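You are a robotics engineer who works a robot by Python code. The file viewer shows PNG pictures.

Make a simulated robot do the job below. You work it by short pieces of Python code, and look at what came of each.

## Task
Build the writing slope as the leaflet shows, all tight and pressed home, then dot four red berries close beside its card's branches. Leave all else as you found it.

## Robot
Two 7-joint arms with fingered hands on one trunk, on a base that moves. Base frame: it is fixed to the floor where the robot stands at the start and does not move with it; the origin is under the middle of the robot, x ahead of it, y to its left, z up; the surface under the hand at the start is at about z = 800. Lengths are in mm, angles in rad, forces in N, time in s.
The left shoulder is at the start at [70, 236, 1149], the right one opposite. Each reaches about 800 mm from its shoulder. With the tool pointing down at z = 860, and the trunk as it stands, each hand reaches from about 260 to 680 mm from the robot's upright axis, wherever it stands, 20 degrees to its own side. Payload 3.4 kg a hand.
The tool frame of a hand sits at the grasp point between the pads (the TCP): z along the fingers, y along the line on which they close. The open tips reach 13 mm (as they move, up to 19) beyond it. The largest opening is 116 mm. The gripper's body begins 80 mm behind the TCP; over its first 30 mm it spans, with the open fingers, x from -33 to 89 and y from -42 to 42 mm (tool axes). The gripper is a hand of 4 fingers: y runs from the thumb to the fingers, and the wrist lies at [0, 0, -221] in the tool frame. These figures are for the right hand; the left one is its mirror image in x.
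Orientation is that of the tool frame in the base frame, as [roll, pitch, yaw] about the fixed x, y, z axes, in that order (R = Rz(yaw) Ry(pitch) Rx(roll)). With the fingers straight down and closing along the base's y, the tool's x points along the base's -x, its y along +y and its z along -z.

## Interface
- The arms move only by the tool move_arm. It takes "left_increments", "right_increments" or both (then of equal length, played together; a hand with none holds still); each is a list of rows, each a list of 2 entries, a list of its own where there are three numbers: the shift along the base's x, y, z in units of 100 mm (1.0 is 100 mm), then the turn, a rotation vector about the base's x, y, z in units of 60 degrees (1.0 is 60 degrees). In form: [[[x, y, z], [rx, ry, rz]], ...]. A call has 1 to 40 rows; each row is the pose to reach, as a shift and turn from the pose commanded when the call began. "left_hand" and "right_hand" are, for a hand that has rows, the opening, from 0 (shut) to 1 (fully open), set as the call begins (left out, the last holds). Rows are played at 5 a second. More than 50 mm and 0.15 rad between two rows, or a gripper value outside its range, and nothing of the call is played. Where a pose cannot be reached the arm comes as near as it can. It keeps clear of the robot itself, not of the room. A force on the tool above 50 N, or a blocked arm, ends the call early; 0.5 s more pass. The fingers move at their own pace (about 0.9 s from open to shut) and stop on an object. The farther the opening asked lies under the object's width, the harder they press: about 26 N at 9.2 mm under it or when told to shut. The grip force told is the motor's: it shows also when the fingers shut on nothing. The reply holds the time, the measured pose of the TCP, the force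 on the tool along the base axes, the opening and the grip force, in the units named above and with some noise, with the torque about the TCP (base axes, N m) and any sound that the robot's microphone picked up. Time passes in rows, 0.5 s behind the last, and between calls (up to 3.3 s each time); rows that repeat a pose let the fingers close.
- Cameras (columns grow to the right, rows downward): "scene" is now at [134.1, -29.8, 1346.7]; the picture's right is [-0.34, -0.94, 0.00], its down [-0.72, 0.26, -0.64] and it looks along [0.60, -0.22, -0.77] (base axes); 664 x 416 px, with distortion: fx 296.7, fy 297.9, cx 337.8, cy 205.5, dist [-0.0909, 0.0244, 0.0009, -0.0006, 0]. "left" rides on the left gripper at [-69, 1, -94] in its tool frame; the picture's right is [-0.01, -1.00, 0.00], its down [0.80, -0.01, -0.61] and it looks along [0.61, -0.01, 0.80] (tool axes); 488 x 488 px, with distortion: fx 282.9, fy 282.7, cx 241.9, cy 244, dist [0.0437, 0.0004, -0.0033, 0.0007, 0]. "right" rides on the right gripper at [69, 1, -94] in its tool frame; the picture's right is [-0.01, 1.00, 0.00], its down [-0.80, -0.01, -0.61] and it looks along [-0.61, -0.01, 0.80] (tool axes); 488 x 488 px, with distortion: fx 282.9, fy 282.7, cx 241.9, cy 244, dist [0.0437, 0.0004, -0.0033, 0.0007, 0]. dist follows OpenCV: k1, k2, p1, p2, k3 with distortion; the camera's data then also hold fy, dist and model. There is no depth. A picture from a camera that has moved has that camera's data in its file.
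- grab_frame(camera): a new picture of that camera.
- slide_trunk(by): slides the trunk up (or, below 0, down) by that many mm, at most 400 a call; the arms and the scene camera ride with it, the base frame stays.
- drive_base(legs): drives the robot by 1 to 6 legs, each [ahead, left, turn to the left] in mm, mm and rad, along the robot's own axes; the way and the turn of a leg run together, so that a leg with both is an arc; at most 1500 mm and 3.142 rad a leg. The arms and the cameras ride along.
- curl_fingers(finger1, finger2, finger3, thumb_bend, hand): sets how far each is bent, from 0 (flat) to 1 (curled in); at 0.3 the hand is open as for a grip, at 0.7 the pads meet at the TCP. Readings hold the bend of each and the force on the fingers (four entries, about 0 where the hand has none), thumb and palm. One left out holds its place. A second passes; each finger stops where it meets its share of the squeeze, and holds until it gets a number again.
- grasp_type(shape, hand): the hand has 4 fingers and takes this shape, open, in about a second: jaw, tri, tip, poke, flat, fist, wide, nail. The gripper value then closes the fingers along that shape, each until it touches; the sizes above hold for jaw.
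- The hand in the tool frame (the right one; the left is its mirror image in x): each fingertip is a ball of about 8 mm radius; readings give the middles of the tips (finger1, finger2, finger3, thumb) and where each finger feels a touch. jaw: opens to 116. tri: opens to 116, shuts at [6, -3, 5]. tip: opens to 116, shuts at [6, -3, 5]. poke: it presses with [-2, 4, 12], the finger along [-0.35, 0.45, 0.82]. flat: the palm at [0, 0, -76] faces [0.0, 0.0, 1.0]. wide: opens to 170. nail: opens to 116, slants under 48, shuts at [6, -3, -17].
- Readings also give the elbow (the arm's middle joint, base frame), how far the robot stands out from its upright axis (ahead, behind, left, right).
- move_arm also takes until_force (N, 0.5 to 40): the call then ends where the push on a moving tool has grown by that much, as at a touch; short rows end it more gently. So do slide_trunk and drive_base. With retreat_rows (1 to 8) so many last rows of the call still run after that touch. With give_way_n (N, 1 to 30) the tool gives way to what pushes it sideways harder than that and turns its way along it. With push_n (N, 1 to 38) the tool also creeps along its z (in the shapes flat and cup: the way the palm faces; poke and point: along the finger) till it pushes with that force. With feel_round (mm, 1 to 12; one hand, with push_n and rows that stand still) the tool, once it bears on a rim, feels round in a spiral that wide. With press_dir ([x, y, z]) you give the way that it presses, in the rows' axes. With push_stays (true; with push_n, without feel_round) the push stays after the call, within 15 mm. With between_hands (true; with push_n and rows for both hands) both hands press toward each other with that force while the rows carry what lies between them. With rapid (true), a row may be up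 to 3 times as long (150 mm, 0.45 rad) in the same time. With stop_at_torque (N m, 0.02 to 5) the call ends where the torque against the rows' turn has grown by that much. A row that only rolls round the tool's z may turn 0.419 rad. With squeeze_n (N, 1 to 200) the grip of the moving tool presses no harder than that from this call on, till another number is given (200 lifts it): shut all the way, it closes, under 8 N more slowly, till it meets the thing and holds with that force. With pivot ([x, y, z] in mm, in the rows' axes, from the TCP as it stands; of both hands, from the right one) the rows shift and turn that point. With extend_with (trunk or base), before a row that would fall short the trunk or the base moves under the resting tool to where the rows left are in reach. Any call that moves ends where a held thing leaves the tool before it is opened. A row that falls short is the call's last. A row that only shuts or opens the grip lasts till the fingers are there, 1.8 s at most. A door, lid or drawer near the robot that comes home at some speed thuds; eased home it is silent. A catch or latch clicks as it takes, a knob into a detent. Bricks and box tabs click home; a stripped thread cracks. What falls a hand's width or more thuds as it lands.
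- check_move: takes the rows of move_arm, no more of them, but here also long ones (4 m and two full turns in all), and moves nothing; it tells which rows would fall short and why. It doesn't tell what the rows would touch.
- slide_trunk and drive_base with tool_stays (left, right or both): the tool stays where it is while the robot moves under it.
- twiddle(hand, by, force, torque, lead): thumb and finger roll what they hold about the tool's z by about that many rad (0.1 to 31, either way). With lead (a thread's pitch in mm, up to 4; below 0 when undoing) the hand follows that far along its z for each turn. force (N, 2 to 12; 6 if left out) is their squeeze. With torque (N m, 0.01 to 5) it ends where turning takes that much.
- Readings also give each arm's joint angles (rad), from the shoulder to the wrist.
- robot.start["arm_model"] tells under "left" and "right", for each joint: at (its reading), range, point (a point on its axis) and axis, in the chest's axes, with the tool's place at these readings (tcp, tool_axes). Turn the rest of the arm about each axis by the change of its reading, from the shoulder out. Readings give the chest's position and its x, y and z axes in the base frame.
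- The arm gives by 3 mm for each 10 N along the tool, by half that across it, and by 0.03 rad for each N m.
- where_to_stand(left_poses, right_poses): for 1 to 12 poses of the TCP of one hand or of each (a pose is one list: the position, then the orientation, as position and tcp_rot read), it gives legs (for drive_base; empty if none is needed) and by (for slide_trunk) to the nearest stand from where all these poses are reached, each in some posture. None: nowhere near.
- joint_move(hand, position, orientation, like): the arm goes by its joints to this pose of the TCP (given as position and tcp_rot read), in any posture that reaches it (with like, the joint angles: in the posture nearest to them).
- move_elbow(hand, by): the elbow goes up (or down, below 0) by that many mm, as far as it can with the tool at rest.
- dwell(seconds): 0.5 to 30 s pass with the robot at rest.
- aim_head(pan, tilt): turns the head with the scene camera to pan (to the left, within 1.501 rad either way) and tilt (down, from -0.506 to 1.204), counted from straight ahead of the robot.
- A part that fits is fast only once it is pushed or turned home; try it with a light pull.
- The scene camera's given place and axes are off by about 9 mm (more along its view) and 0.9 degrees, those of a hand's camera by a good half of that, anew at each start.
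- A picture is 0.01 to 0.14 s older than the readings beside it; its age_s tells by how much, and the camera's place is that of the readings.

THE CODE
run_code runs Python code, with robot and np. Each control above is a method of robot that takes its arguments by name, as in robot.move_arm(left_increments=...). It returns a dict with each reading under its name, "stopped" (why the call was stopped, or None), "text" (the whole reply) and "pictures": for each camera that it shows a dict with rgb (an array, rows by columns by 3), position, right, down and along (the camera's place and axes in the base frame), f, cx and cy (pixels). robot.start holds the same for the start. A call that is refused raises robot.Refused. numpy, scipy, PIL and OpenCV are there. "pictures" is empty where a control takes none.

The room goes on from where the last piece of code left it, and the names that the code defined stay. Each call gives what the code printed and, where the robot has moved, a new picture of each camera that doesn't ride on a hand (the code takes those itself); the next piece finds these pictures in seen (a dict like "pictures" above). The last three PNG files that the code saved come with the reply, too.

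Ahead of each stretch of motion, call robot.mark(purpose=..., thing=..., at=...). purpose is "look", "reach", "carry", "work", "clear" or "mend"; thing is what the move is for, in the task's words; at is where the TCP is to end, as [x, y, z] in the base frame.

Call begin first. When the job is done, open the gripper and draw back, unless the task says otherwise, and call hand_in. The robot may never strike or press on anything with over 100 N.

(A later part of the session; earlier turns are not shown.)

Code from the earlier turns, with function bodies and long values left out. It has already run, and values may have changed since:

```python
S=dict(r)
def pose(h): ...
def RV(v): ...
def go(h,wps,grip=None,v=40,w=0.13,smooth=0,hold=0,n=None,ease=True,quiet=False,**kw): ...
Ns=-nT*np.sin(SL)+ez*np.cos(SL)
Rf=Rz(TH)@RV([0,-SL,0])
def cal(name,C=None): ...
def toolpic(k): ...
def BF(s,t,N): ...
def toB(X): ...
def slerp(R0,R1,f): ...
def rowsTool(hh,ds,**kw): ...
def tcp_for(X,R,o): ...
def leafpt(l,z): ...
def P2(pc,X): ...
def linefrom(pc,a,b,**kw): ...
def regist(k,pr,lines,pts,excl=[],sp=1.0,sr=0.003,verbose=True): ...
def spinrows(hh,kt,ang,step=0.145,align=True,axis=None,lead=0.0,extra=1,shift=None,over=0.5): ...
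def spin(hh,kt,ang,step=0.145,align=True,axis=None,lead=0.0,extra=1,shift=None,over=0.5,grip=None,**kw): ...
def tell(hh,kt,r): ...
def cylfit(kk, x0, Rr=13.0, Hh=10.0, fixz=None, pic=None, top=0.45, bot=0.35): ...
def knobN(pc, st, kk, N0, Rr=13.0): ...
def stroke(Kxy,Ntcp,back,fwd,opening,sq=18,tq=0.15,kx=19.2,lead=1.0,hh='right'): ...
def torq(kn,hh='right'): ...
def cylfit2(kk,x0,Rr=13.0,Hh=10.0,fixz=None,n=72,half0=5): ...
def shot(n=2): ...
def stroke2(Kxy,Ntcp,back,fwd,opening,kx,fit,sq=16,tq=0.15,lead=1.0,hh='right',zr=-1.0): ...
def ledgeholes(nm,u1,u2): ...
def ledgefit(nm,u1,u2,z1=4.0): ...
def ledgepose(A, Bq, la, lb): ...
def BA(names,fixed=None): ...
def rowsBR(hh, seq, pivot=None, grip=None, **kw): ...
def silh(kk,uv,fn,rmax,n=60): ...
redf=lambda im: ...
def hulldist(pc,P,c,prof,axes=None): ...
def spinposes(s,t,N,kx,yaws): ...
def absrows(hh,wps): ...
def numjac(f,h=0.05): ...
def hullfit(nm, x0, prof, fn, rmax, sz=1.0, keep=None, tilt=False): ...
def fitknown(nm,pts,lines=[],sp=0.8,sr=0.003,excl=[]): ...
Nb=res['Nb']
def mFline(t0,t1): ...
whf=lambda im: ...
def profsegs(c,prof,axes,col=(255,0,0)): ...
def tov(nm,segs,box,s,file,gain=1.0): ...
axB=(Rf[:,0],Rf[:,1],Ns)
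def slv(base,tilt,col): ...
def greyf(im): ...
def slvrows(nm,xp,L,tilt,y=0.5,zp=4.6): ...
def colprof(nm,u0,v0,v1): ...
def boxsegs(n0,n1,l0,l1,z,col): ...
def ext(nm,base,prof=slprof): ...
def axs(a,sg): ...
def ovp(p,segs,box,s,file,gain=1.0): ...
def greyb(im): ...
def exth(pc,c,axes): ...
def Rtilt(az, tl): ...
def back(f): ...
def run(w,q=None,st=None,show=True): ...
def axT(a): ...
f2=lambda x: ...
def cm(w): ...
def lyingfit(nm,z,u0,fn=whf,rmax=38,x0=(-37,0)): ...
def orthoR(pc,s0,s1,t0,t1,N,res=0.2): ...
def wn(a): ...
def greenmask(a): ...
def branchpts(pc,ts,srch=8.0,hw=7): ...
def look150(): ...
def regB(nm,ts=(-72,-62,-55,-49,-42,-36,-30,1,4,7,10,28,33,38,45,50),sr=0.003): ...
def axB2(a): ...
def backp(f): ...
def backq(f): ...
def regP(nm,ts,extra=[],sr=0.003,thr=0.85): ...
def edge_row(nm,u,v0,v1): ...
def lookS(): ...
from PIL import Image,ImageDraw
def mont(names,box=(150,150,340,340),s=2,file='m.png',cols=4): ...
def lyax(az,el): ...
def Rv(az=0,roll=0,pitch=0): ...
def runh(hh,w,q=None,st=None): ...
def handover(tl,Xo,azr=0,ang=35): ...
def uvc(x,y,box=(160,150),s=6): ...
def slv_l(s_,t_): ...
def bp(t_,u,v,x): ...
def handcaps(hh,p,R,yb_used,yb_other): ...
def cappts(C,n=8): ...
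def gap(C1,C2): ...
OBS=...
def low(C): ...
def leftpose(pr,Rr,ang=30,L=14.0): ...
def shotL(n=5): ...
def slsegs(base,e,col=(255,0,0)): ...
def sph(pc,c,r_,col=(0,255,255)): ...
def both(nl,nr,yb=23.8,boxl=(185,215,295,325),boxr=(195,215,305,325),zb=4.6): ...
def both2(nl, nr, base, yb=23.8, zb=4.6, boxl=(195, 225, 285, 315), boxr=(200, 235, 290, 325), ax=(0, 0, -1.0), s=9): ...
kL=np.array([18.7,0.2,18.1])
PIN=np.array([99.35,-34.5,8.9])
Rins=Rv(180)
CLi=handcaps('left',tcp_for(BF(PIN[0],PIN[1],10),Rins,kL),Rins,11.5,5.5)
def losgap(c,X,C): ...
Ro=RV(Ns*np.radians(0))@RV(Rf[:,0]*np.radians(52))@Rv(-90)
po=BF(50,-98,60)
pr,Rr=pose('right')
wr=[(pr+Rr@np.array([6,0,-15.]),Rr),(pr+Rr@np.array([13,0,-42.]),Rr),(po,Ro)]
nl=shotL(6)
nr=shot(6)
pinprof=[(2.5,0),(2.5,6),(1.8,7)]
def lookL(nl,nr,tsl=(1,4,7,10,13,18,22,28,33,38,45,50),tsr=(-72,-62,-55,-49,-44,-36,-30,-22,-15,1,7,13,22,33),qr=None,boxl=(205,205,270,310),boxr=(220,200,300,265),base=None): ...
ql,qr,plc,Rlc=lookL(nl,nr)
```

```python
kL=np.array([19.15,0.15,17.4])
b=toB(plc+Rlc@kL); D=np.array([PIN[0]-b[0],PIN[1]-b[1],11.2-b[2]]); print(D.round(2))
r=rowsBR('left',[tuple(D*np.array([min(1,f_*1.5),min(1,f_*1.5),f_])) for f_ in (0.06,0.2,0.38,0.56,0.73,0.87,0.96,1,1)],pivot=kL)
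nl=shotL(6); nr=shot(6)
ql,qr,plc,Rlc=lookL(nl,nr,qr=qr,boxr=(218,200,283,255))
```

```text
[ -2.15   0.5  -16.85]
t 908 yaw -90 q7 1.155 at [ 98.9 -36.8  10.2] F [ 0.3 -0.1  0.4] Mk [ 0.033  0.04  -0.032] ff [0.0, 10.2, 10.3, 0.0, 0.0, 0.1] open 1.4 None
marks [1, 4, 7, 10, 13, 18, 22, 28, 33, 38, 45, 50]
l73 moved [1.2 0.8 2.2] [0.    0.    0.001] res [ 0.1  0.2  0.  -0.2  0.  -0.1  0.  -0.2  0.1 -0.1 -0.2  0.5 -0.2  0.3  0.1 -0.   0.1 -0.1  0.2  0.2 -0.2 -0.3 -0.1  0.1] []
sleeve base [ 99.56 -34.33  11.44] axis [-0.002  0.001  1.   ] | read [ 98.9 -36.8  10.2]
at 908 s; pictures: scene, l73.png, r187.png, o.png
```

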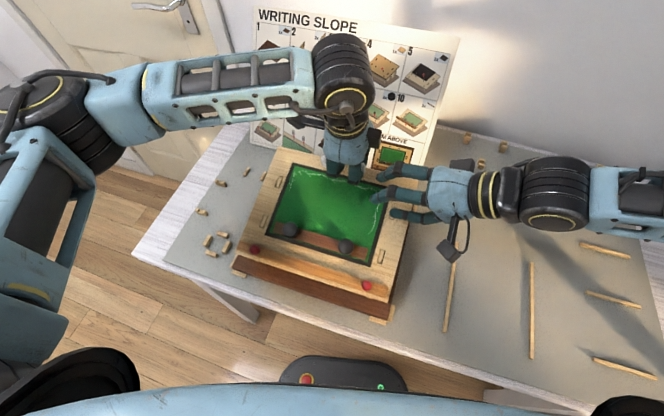

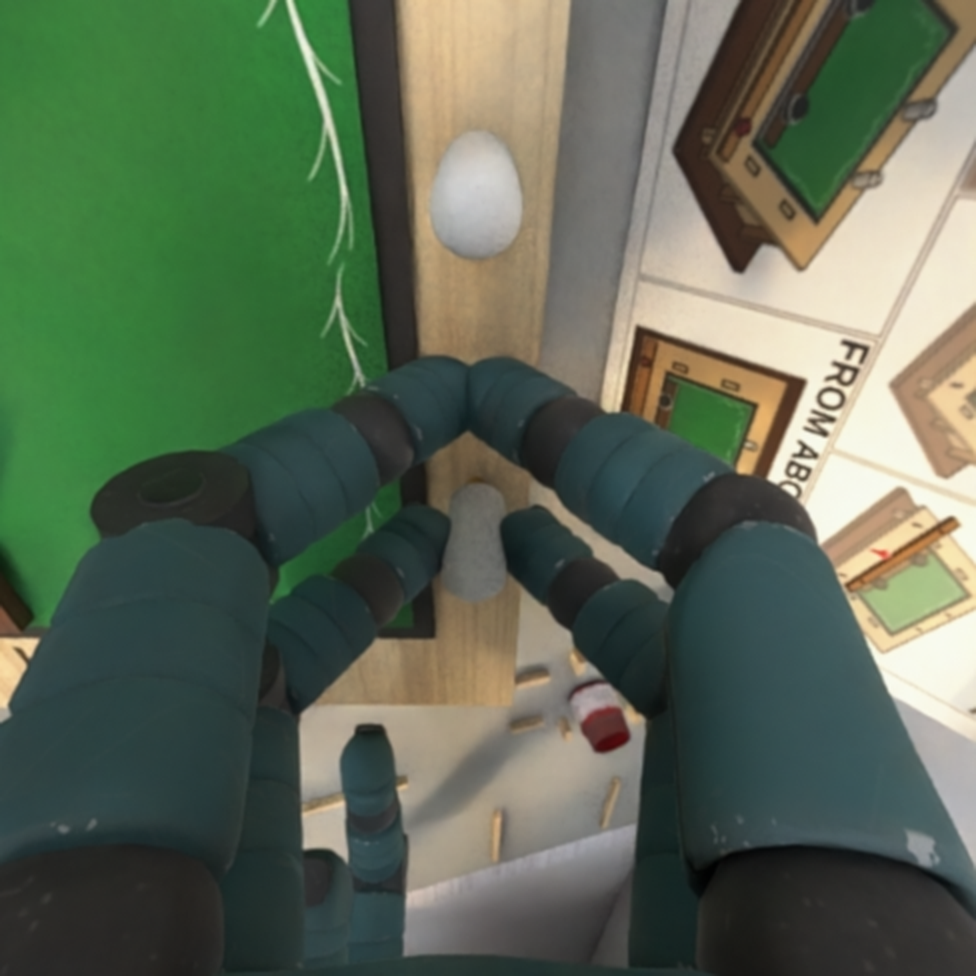

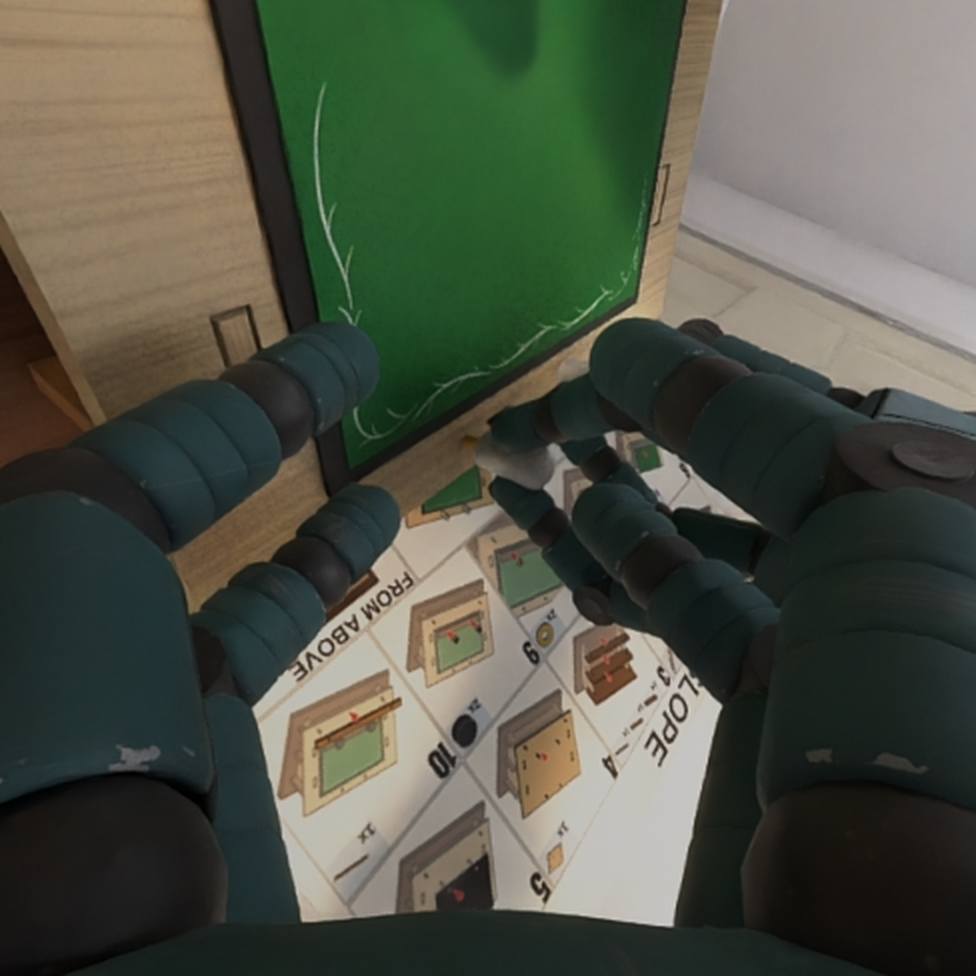

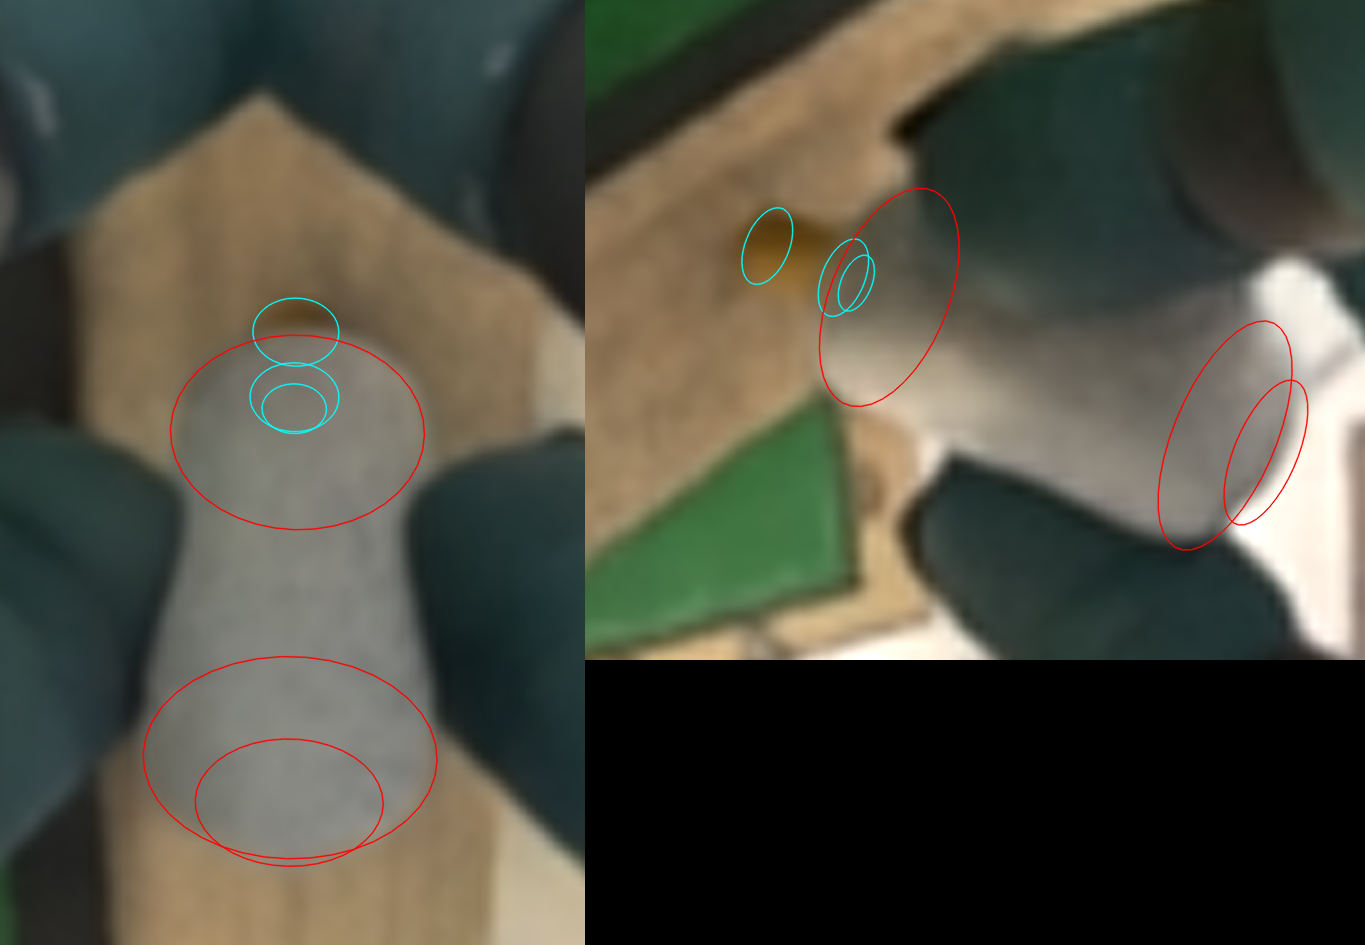

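```python
robot.mark(purpose='work',thing='white sleeve onto the right back pin',at=[float(v) for v in tcp_for(BF(PIN[0],PIN[1],Nb),Rins,kL)])
r=rowsBR('left',[(-0.15,-0.15,-0.7*i) for i in range(1,15)],pivot=kL,until_force=2.5)
print(S.get('left_touch'))
nl=shotL(6); nr=shot(6)
ql,qr,plc,Rlc=lookL(nl,nr,qr=qr,boxr=(218,200,283,255))
```

```text
t 910 yaw -90 q7 1.152 at [ 99.3 -35.4   6. ] F [-0.5 -1.2  0.1] Mk [-0.007 -0.011  0.017] ff [0.1, 10.7, 10.8, 0.0, 0.0, 0.0] open 1.4 stopped in row 10 (left hand): the force on the tool changed by as much as was asked; the commanded pose now lies on the row's line, as far along as the tool got
[None, [17.8, 6.6, 4.0], [18.8, -6.7, 4.4], None]
marks [4, 7, 10, 13, 18, 22, 28, 33, 38, 45, 50]
l74 moved [0.9 1.  0.6] [-0. -0. -0.] res [-0.   0.  -0.   0.1 -0.   0.1 -0.1 -0.1 -0.   0.3 -0.1 -0.   0.2 -0.7  0.2 -0.6 -0.   0.3 -0.1 -0.  -0.1  0.1] []
sleeve base [ 98.91 -34.31   6.65] axis [-0.003  0.003  1.   ] | read [ 99.3 -35.4   6. ]
at 910 s; pictures: scene, l74.png, r188.png, o.png
```

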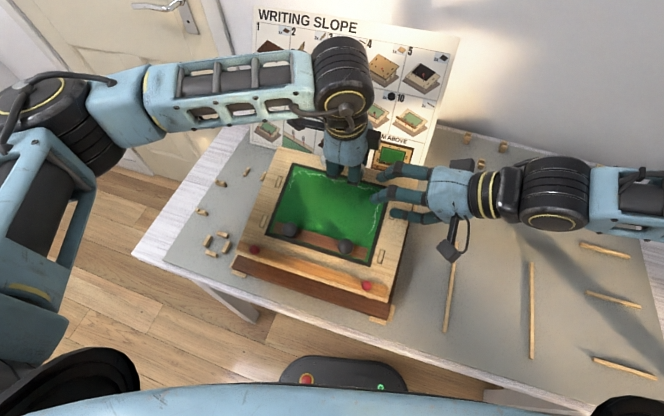

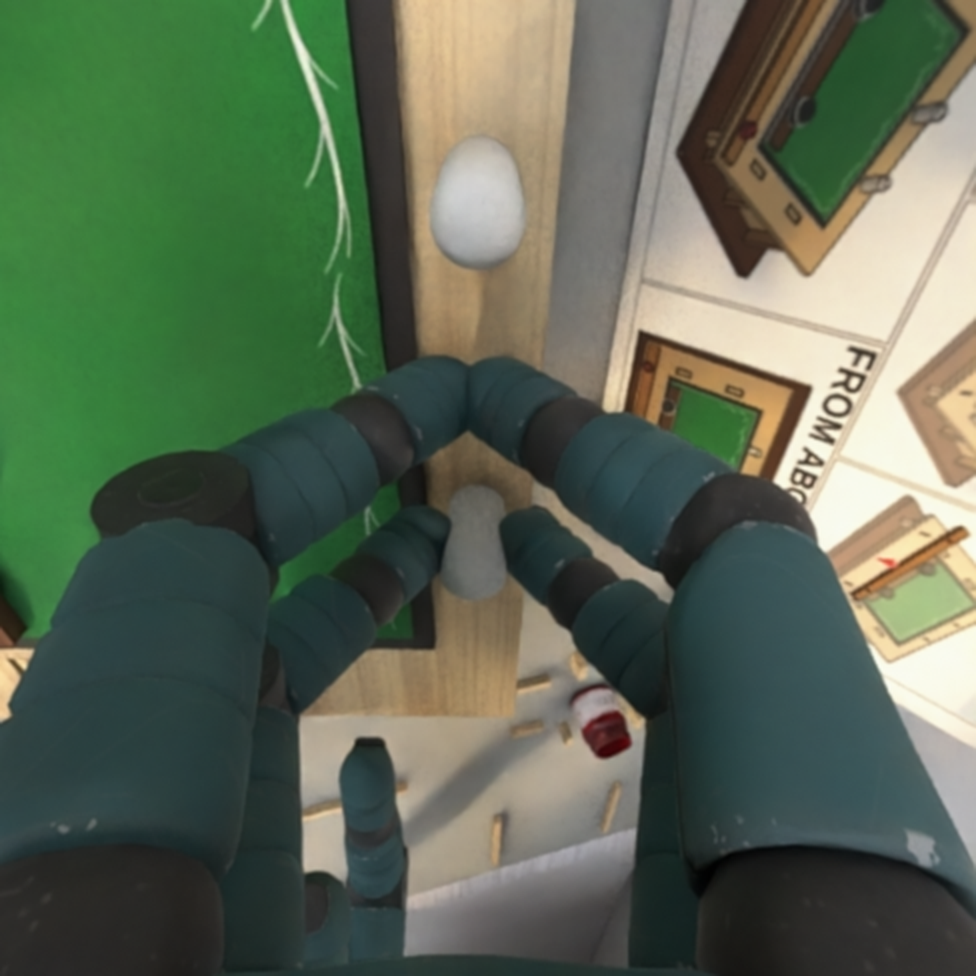

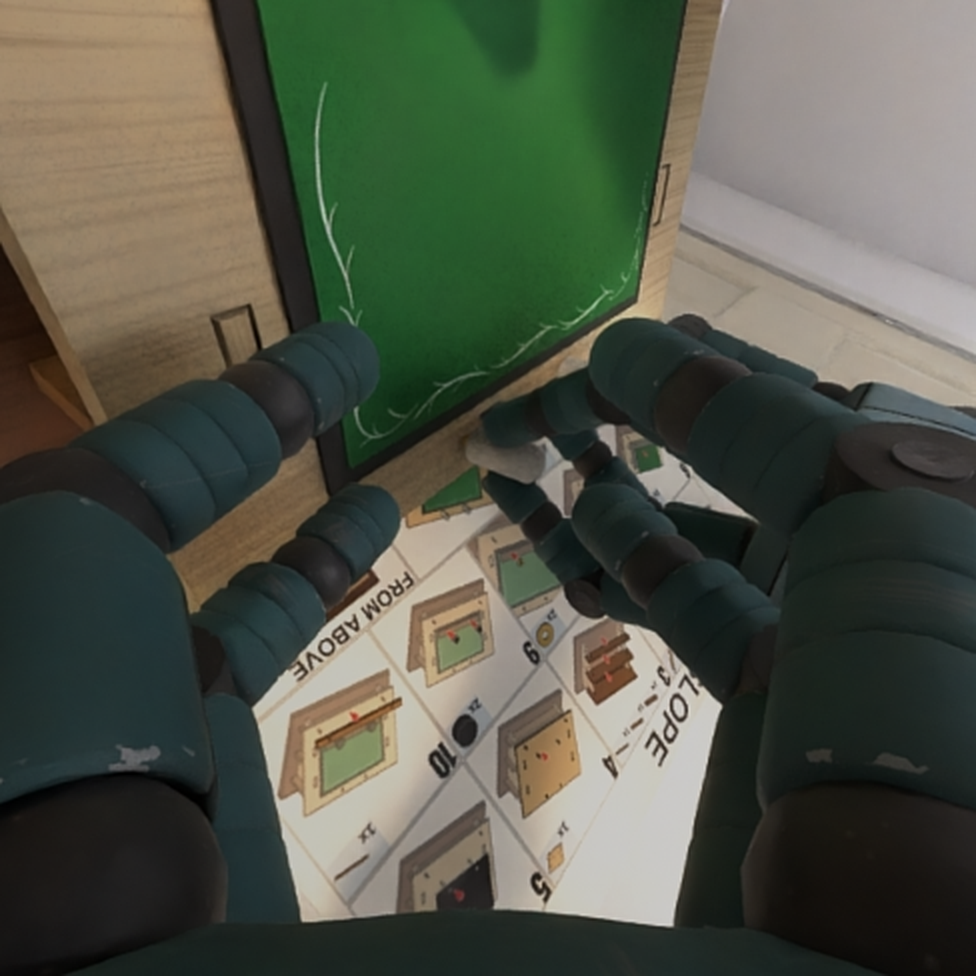

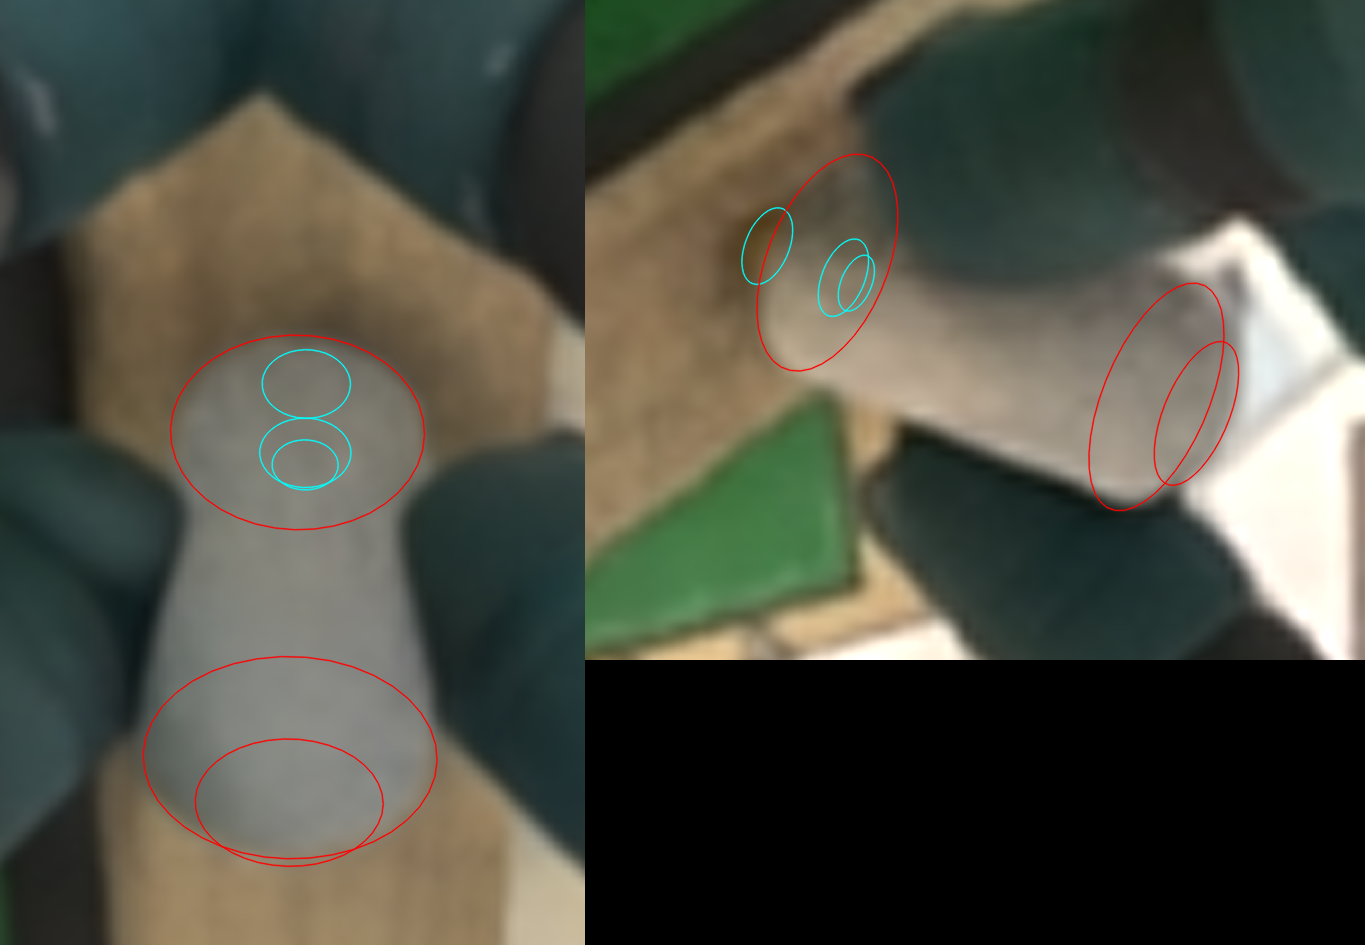

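```python
r=rowsBR('left',[(0.2,-0.2,0)]*8,pivot=kL,push_n=12,squeeze_n=20,grip=0.0)
print(S.get('left_touch'),[l for l in r['text'].split('\n') if 'mean' in l or 'push' in l or 'heard' in l])
nl=shotL(6); nr=shot(6)
ql,qr,plc,Rlc=lookL(nl,nr,qr=qr,boxr=(218,200,283,255))
```

```text
t 912 yaw -90 q7 1.143 at [ 98.6 -36.6  -0.1] F [-0.   0.1  9.2] Mk [-0.009  0.028 -0.001] ff [0.0, 21.3, 20.2, 0.0, 0.0, 0.0] open 2.2 None
['heard: snap']
[None, [20.3, 6.4, 4.1], [18.5, -7.1, 4.3], None] ['left_mean force: [-2.17, -1.37, 6.61]', 'right_mean force: [-0.03, -0.19, 0.17]', 'heard: snap']
marks [4, 7, 10, 13, 18, 22, 28, 33, 38, 45]
l75 moved [0.9 0.5 0.8] [-0.    -0.     0.001] res [ 0.1  0.8  0.  -0.   0.   0.  -0.  -0.2  0.  -0.2 -0.2  0.3  0.  -0.3  0.1 -0.2  0.2  0.3 -0.3  0.1] []
sleeve base [ 99.19 -34.57   0.36] axis [-0.005  0.006  1.   ] | read [ 98.6 -36.6  -0.1]
at 912 s; pictures: scene, l75.png, r189.png, o.png
```

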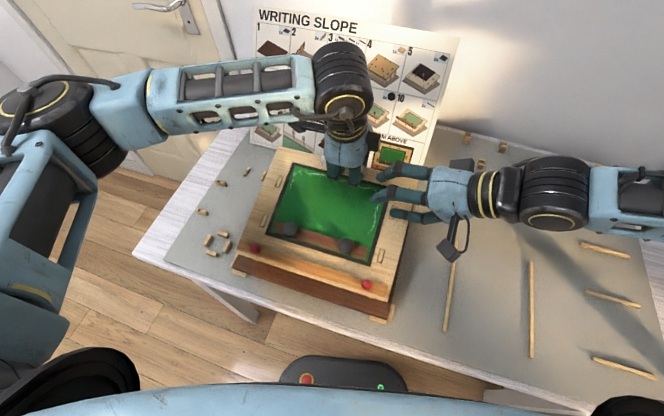

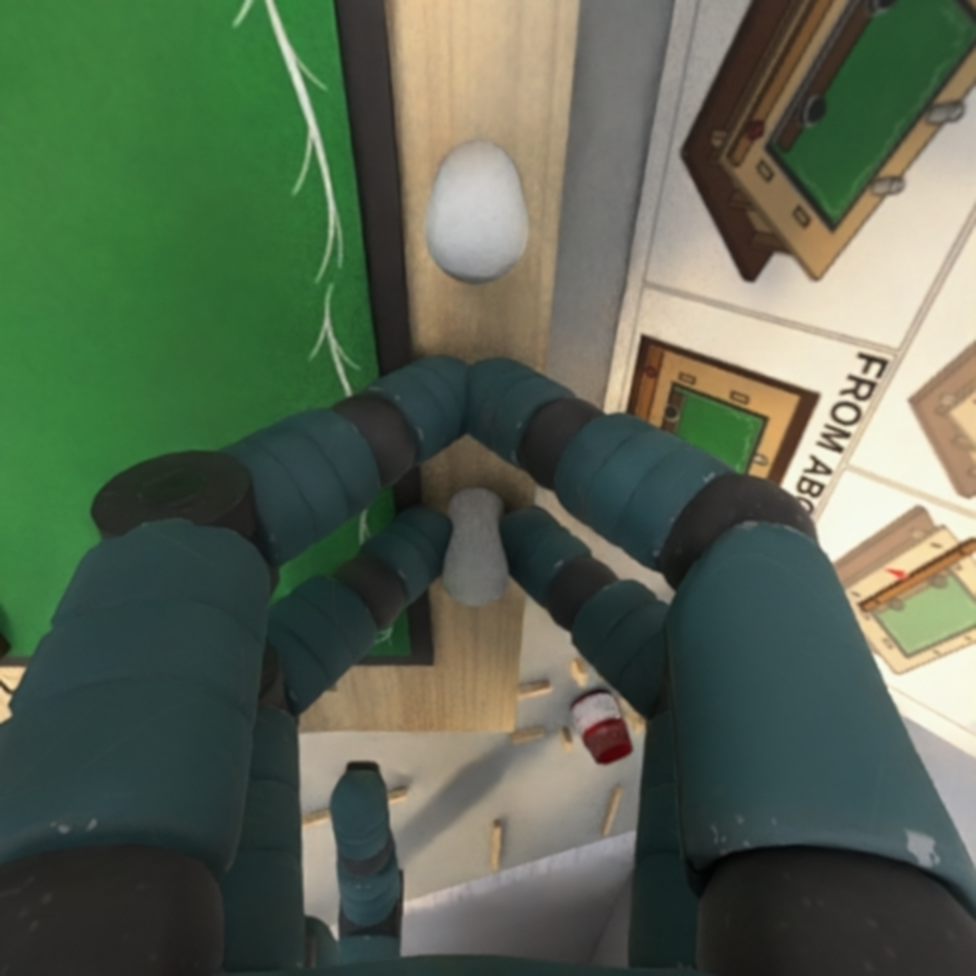

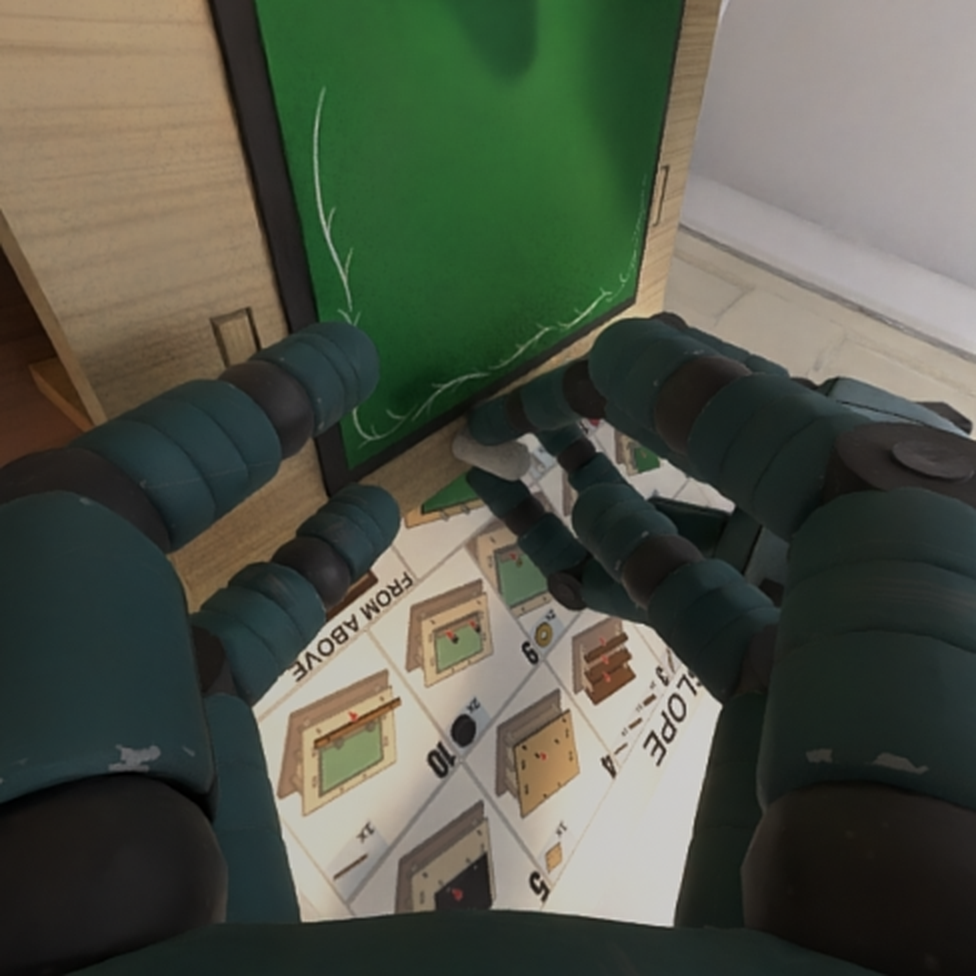

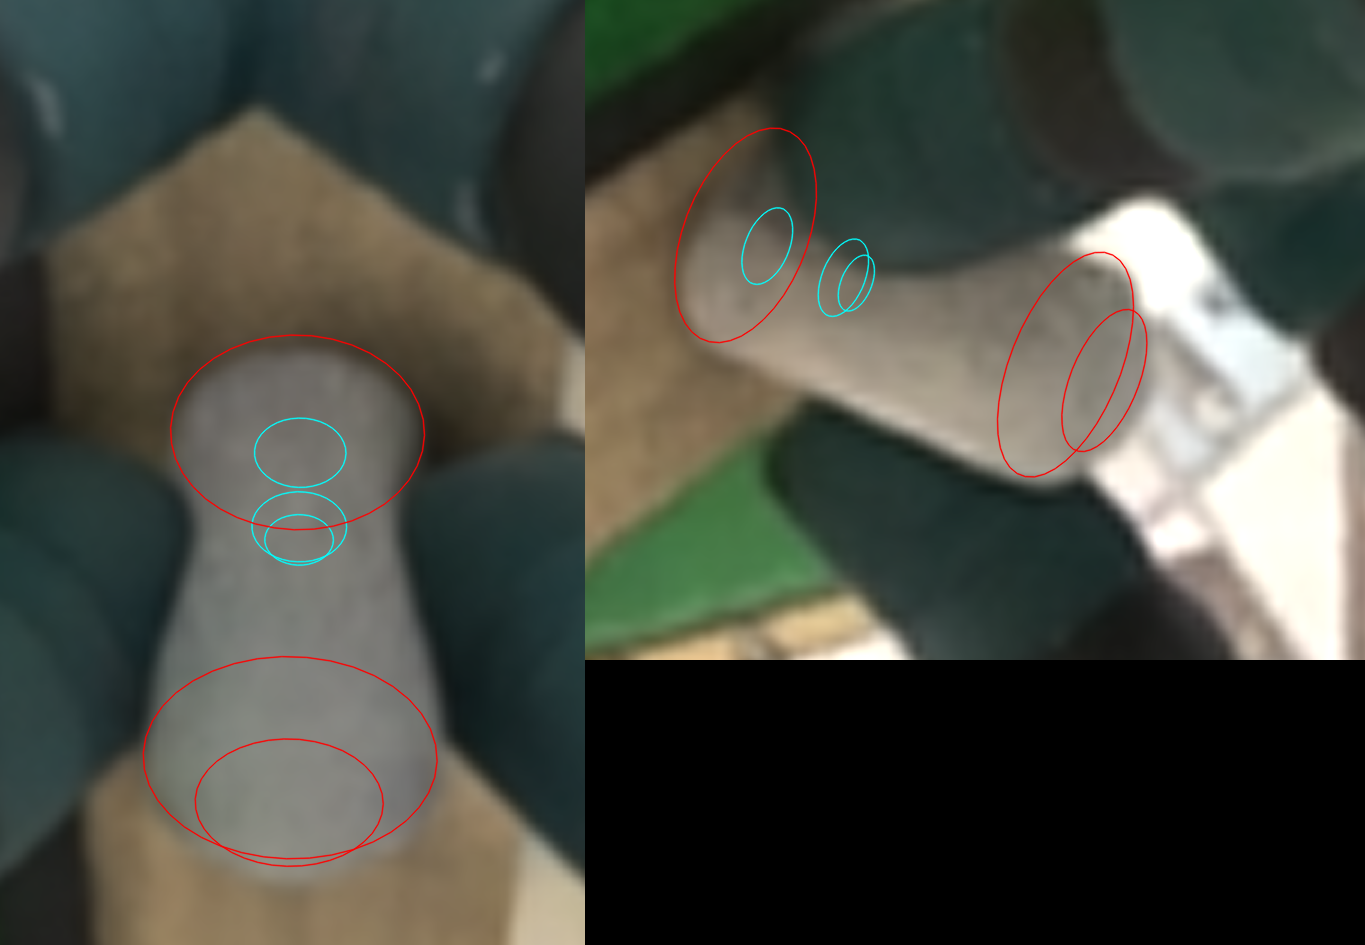

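```python
r=rowsBR('left',[(0,0,2.0),(0,0,4.0),(0,0,5.2),(0,0,5.2),(0,0,5.2),(0,0,5.2)],pivot=kL)
print((Rf.T@np.array(S['left_mean force'])).round(2),[l for l in r['text'].split('\n') if 'heard' in l])
nl=shotL(6); nr=shot(6)
ql,qr,plc,Rlc=lookL(nl,nr,qr=qr,boxr=(218,200,283,255))
```

```text
t 913 yaw -90 q7 1.148 at [ 98.  -36.3   0.4] F [-1.3 -0.4 -0.5] Mk [-0.023 -0.02  -0.012] ff [0.0, 19.0, 18.8, 0.0, 0.1, 0.0] open 2.1 None
[-1.04 -0.89  0.54] []
marks [4, 7, 10, 13, 18, 22, 33, 50]
l76 moved [0.8 0.6 1.7] [0.    0.    0.001] res [-0.   0.  -0.  -0.1 -0.  -0.  -0.  -0.2  0.1  0.3  0.   0.2  0.4 -0.1 -0.3 -0. ] []
sleeve base [ 99.46 -34.11   2.12] axis [-0.001 -0.     1.   ] | read [ 98.  -36.3   0.4]
at 913 s; pictures: scene, l76.png, r190.png, o.png
```

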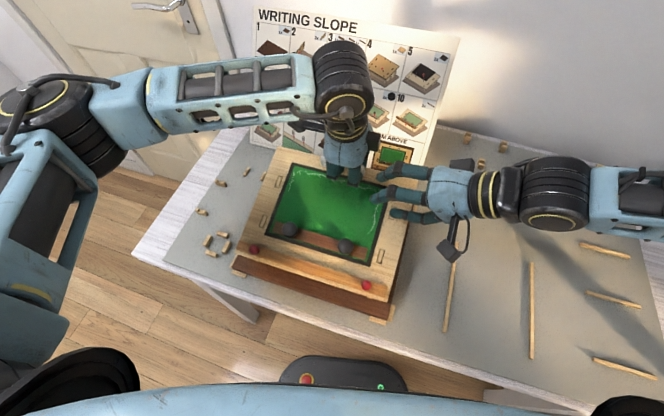

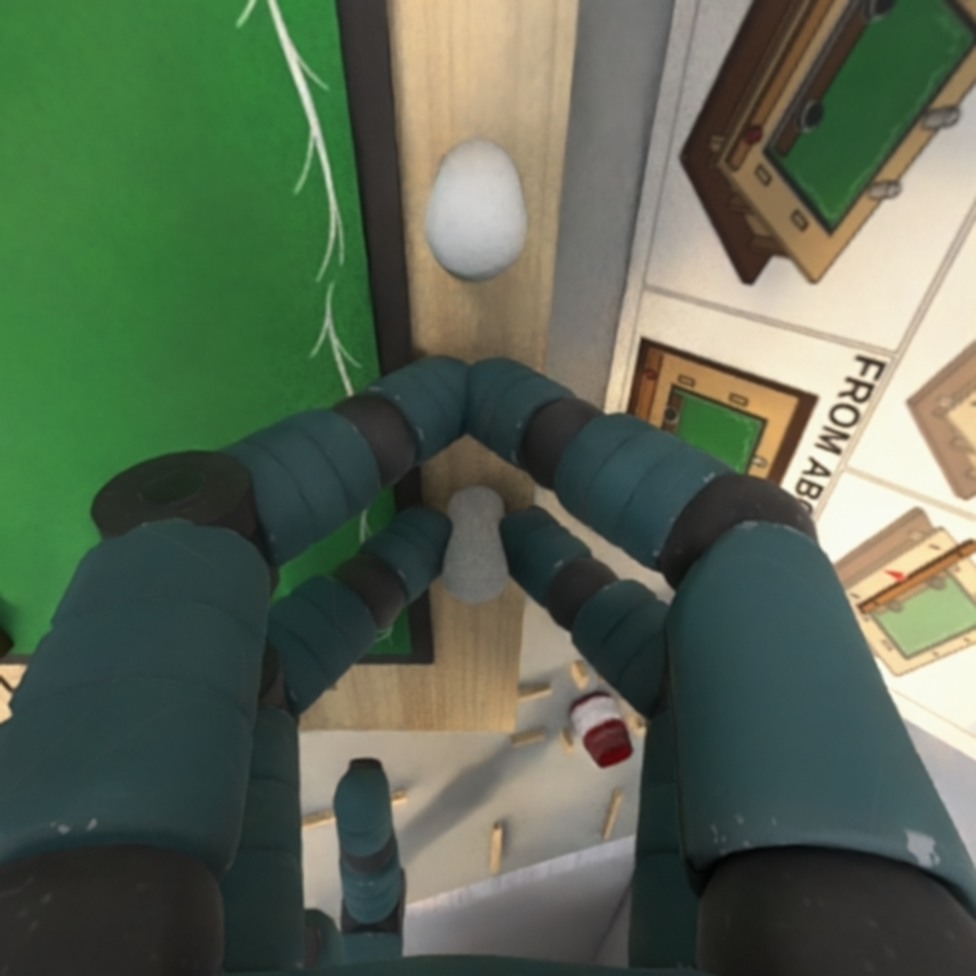

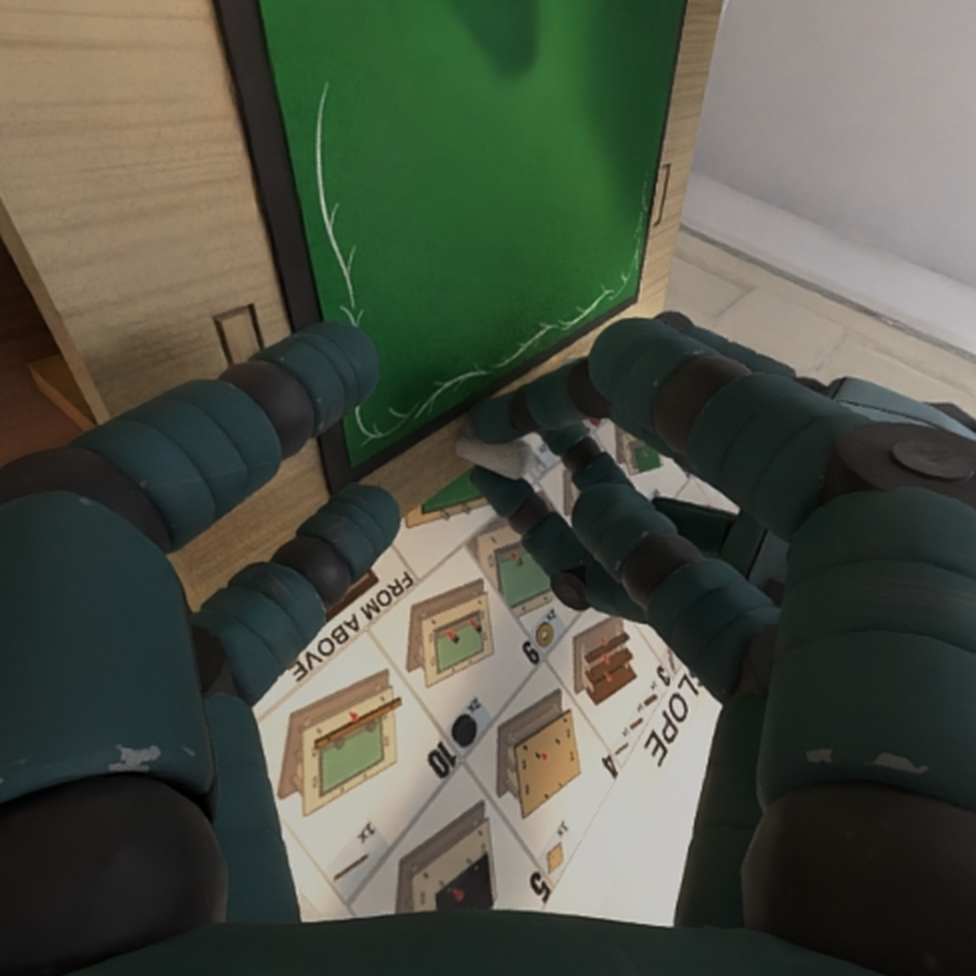

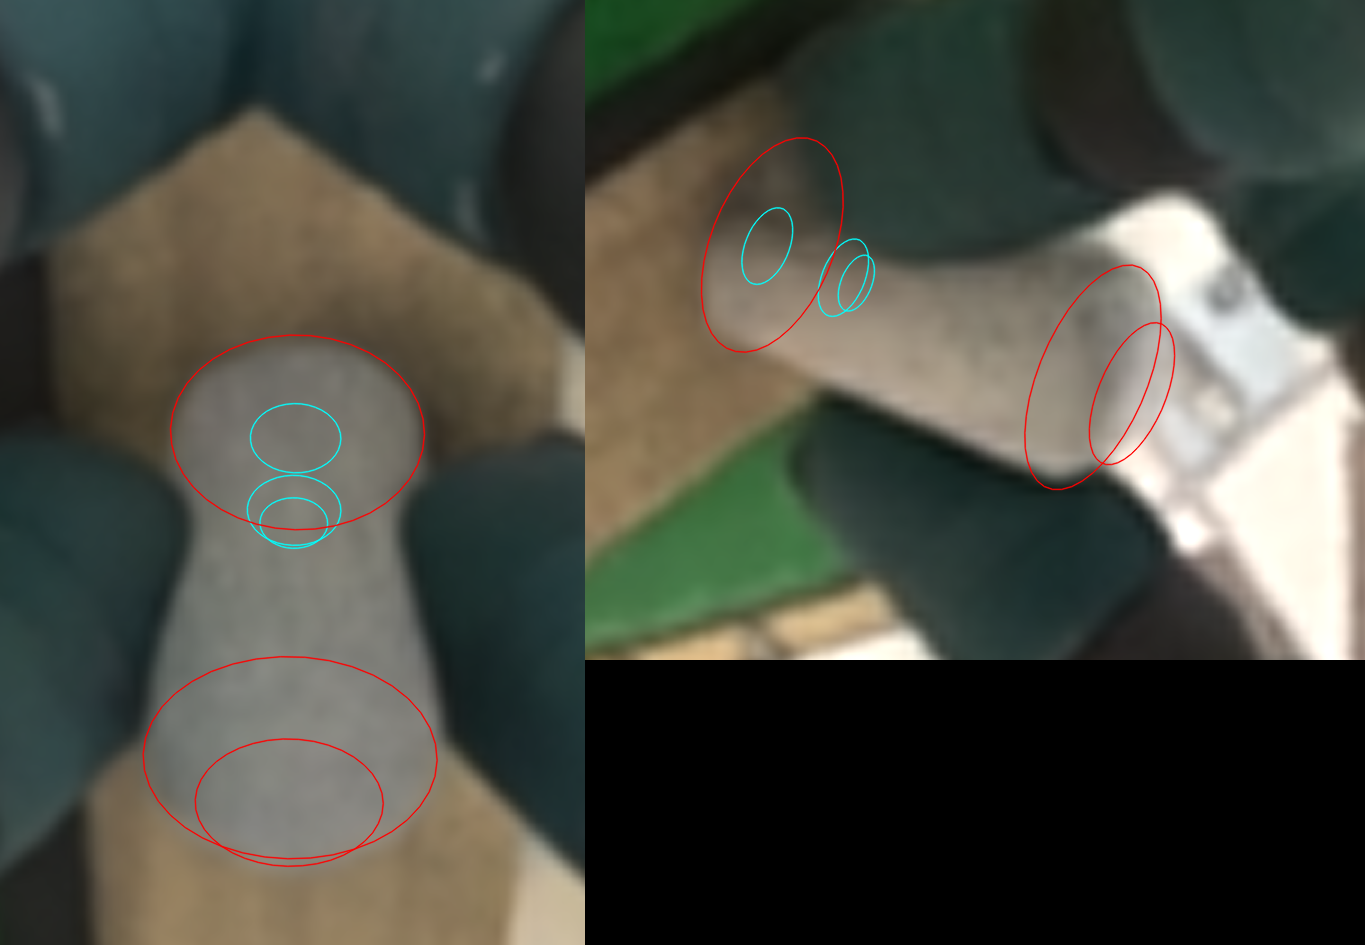

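```python
r=rowsBR('left',[(0.1,0.1,0.8),(0.2,0.2,1.6),(0.2,0.2,1.6),(0.2,0.2,1.6),(0.2,0.2,1.6)],pivot=kL)
print((Rf.T@np.array(S['left_mean force'])).round(2),[l for l in r['text'].split('\n') if 'heard' in l])
nl=shotL(6); nr=shot(6)
ql,qr,plc,Rlc=lookL(nl,nr,qr=qr,boxr=(218,200,283,255))
```

```text
t 914 yaw -90 q7 1.148 at [ 98.4 -35.4   0.5] F [-1.  -1.3 -2.5] Mk [ 0.013 -0.016  0.008] ff [0.0, 18.6, 17.8, 0.0, 0.1, 0.0] open 2.1 None
[-0.92 -0.15 -2.29] []
marks [4, 7, 10, 13, 18, 22, 28, 33, 45, 50]
l77 moved [1.4 0.9 1. ] [-0.    -0.     0.002] res [ 0.   0.1  0.  -0.1  0.  -0.   0.  -0.3  0.1  0.2 -0.1  0.6  0.1 -0.3  0.1 -0.2 -0.1  0.3 -0.1 -0.1] []
sleeve base [ 99.48 -34.27   1.96] axis [-0.001 -0.     1.   ] | read [ 98.4 -35.4   0.5]
at 914 s; pictures: scene, l77.png, r191.png, o.png
```

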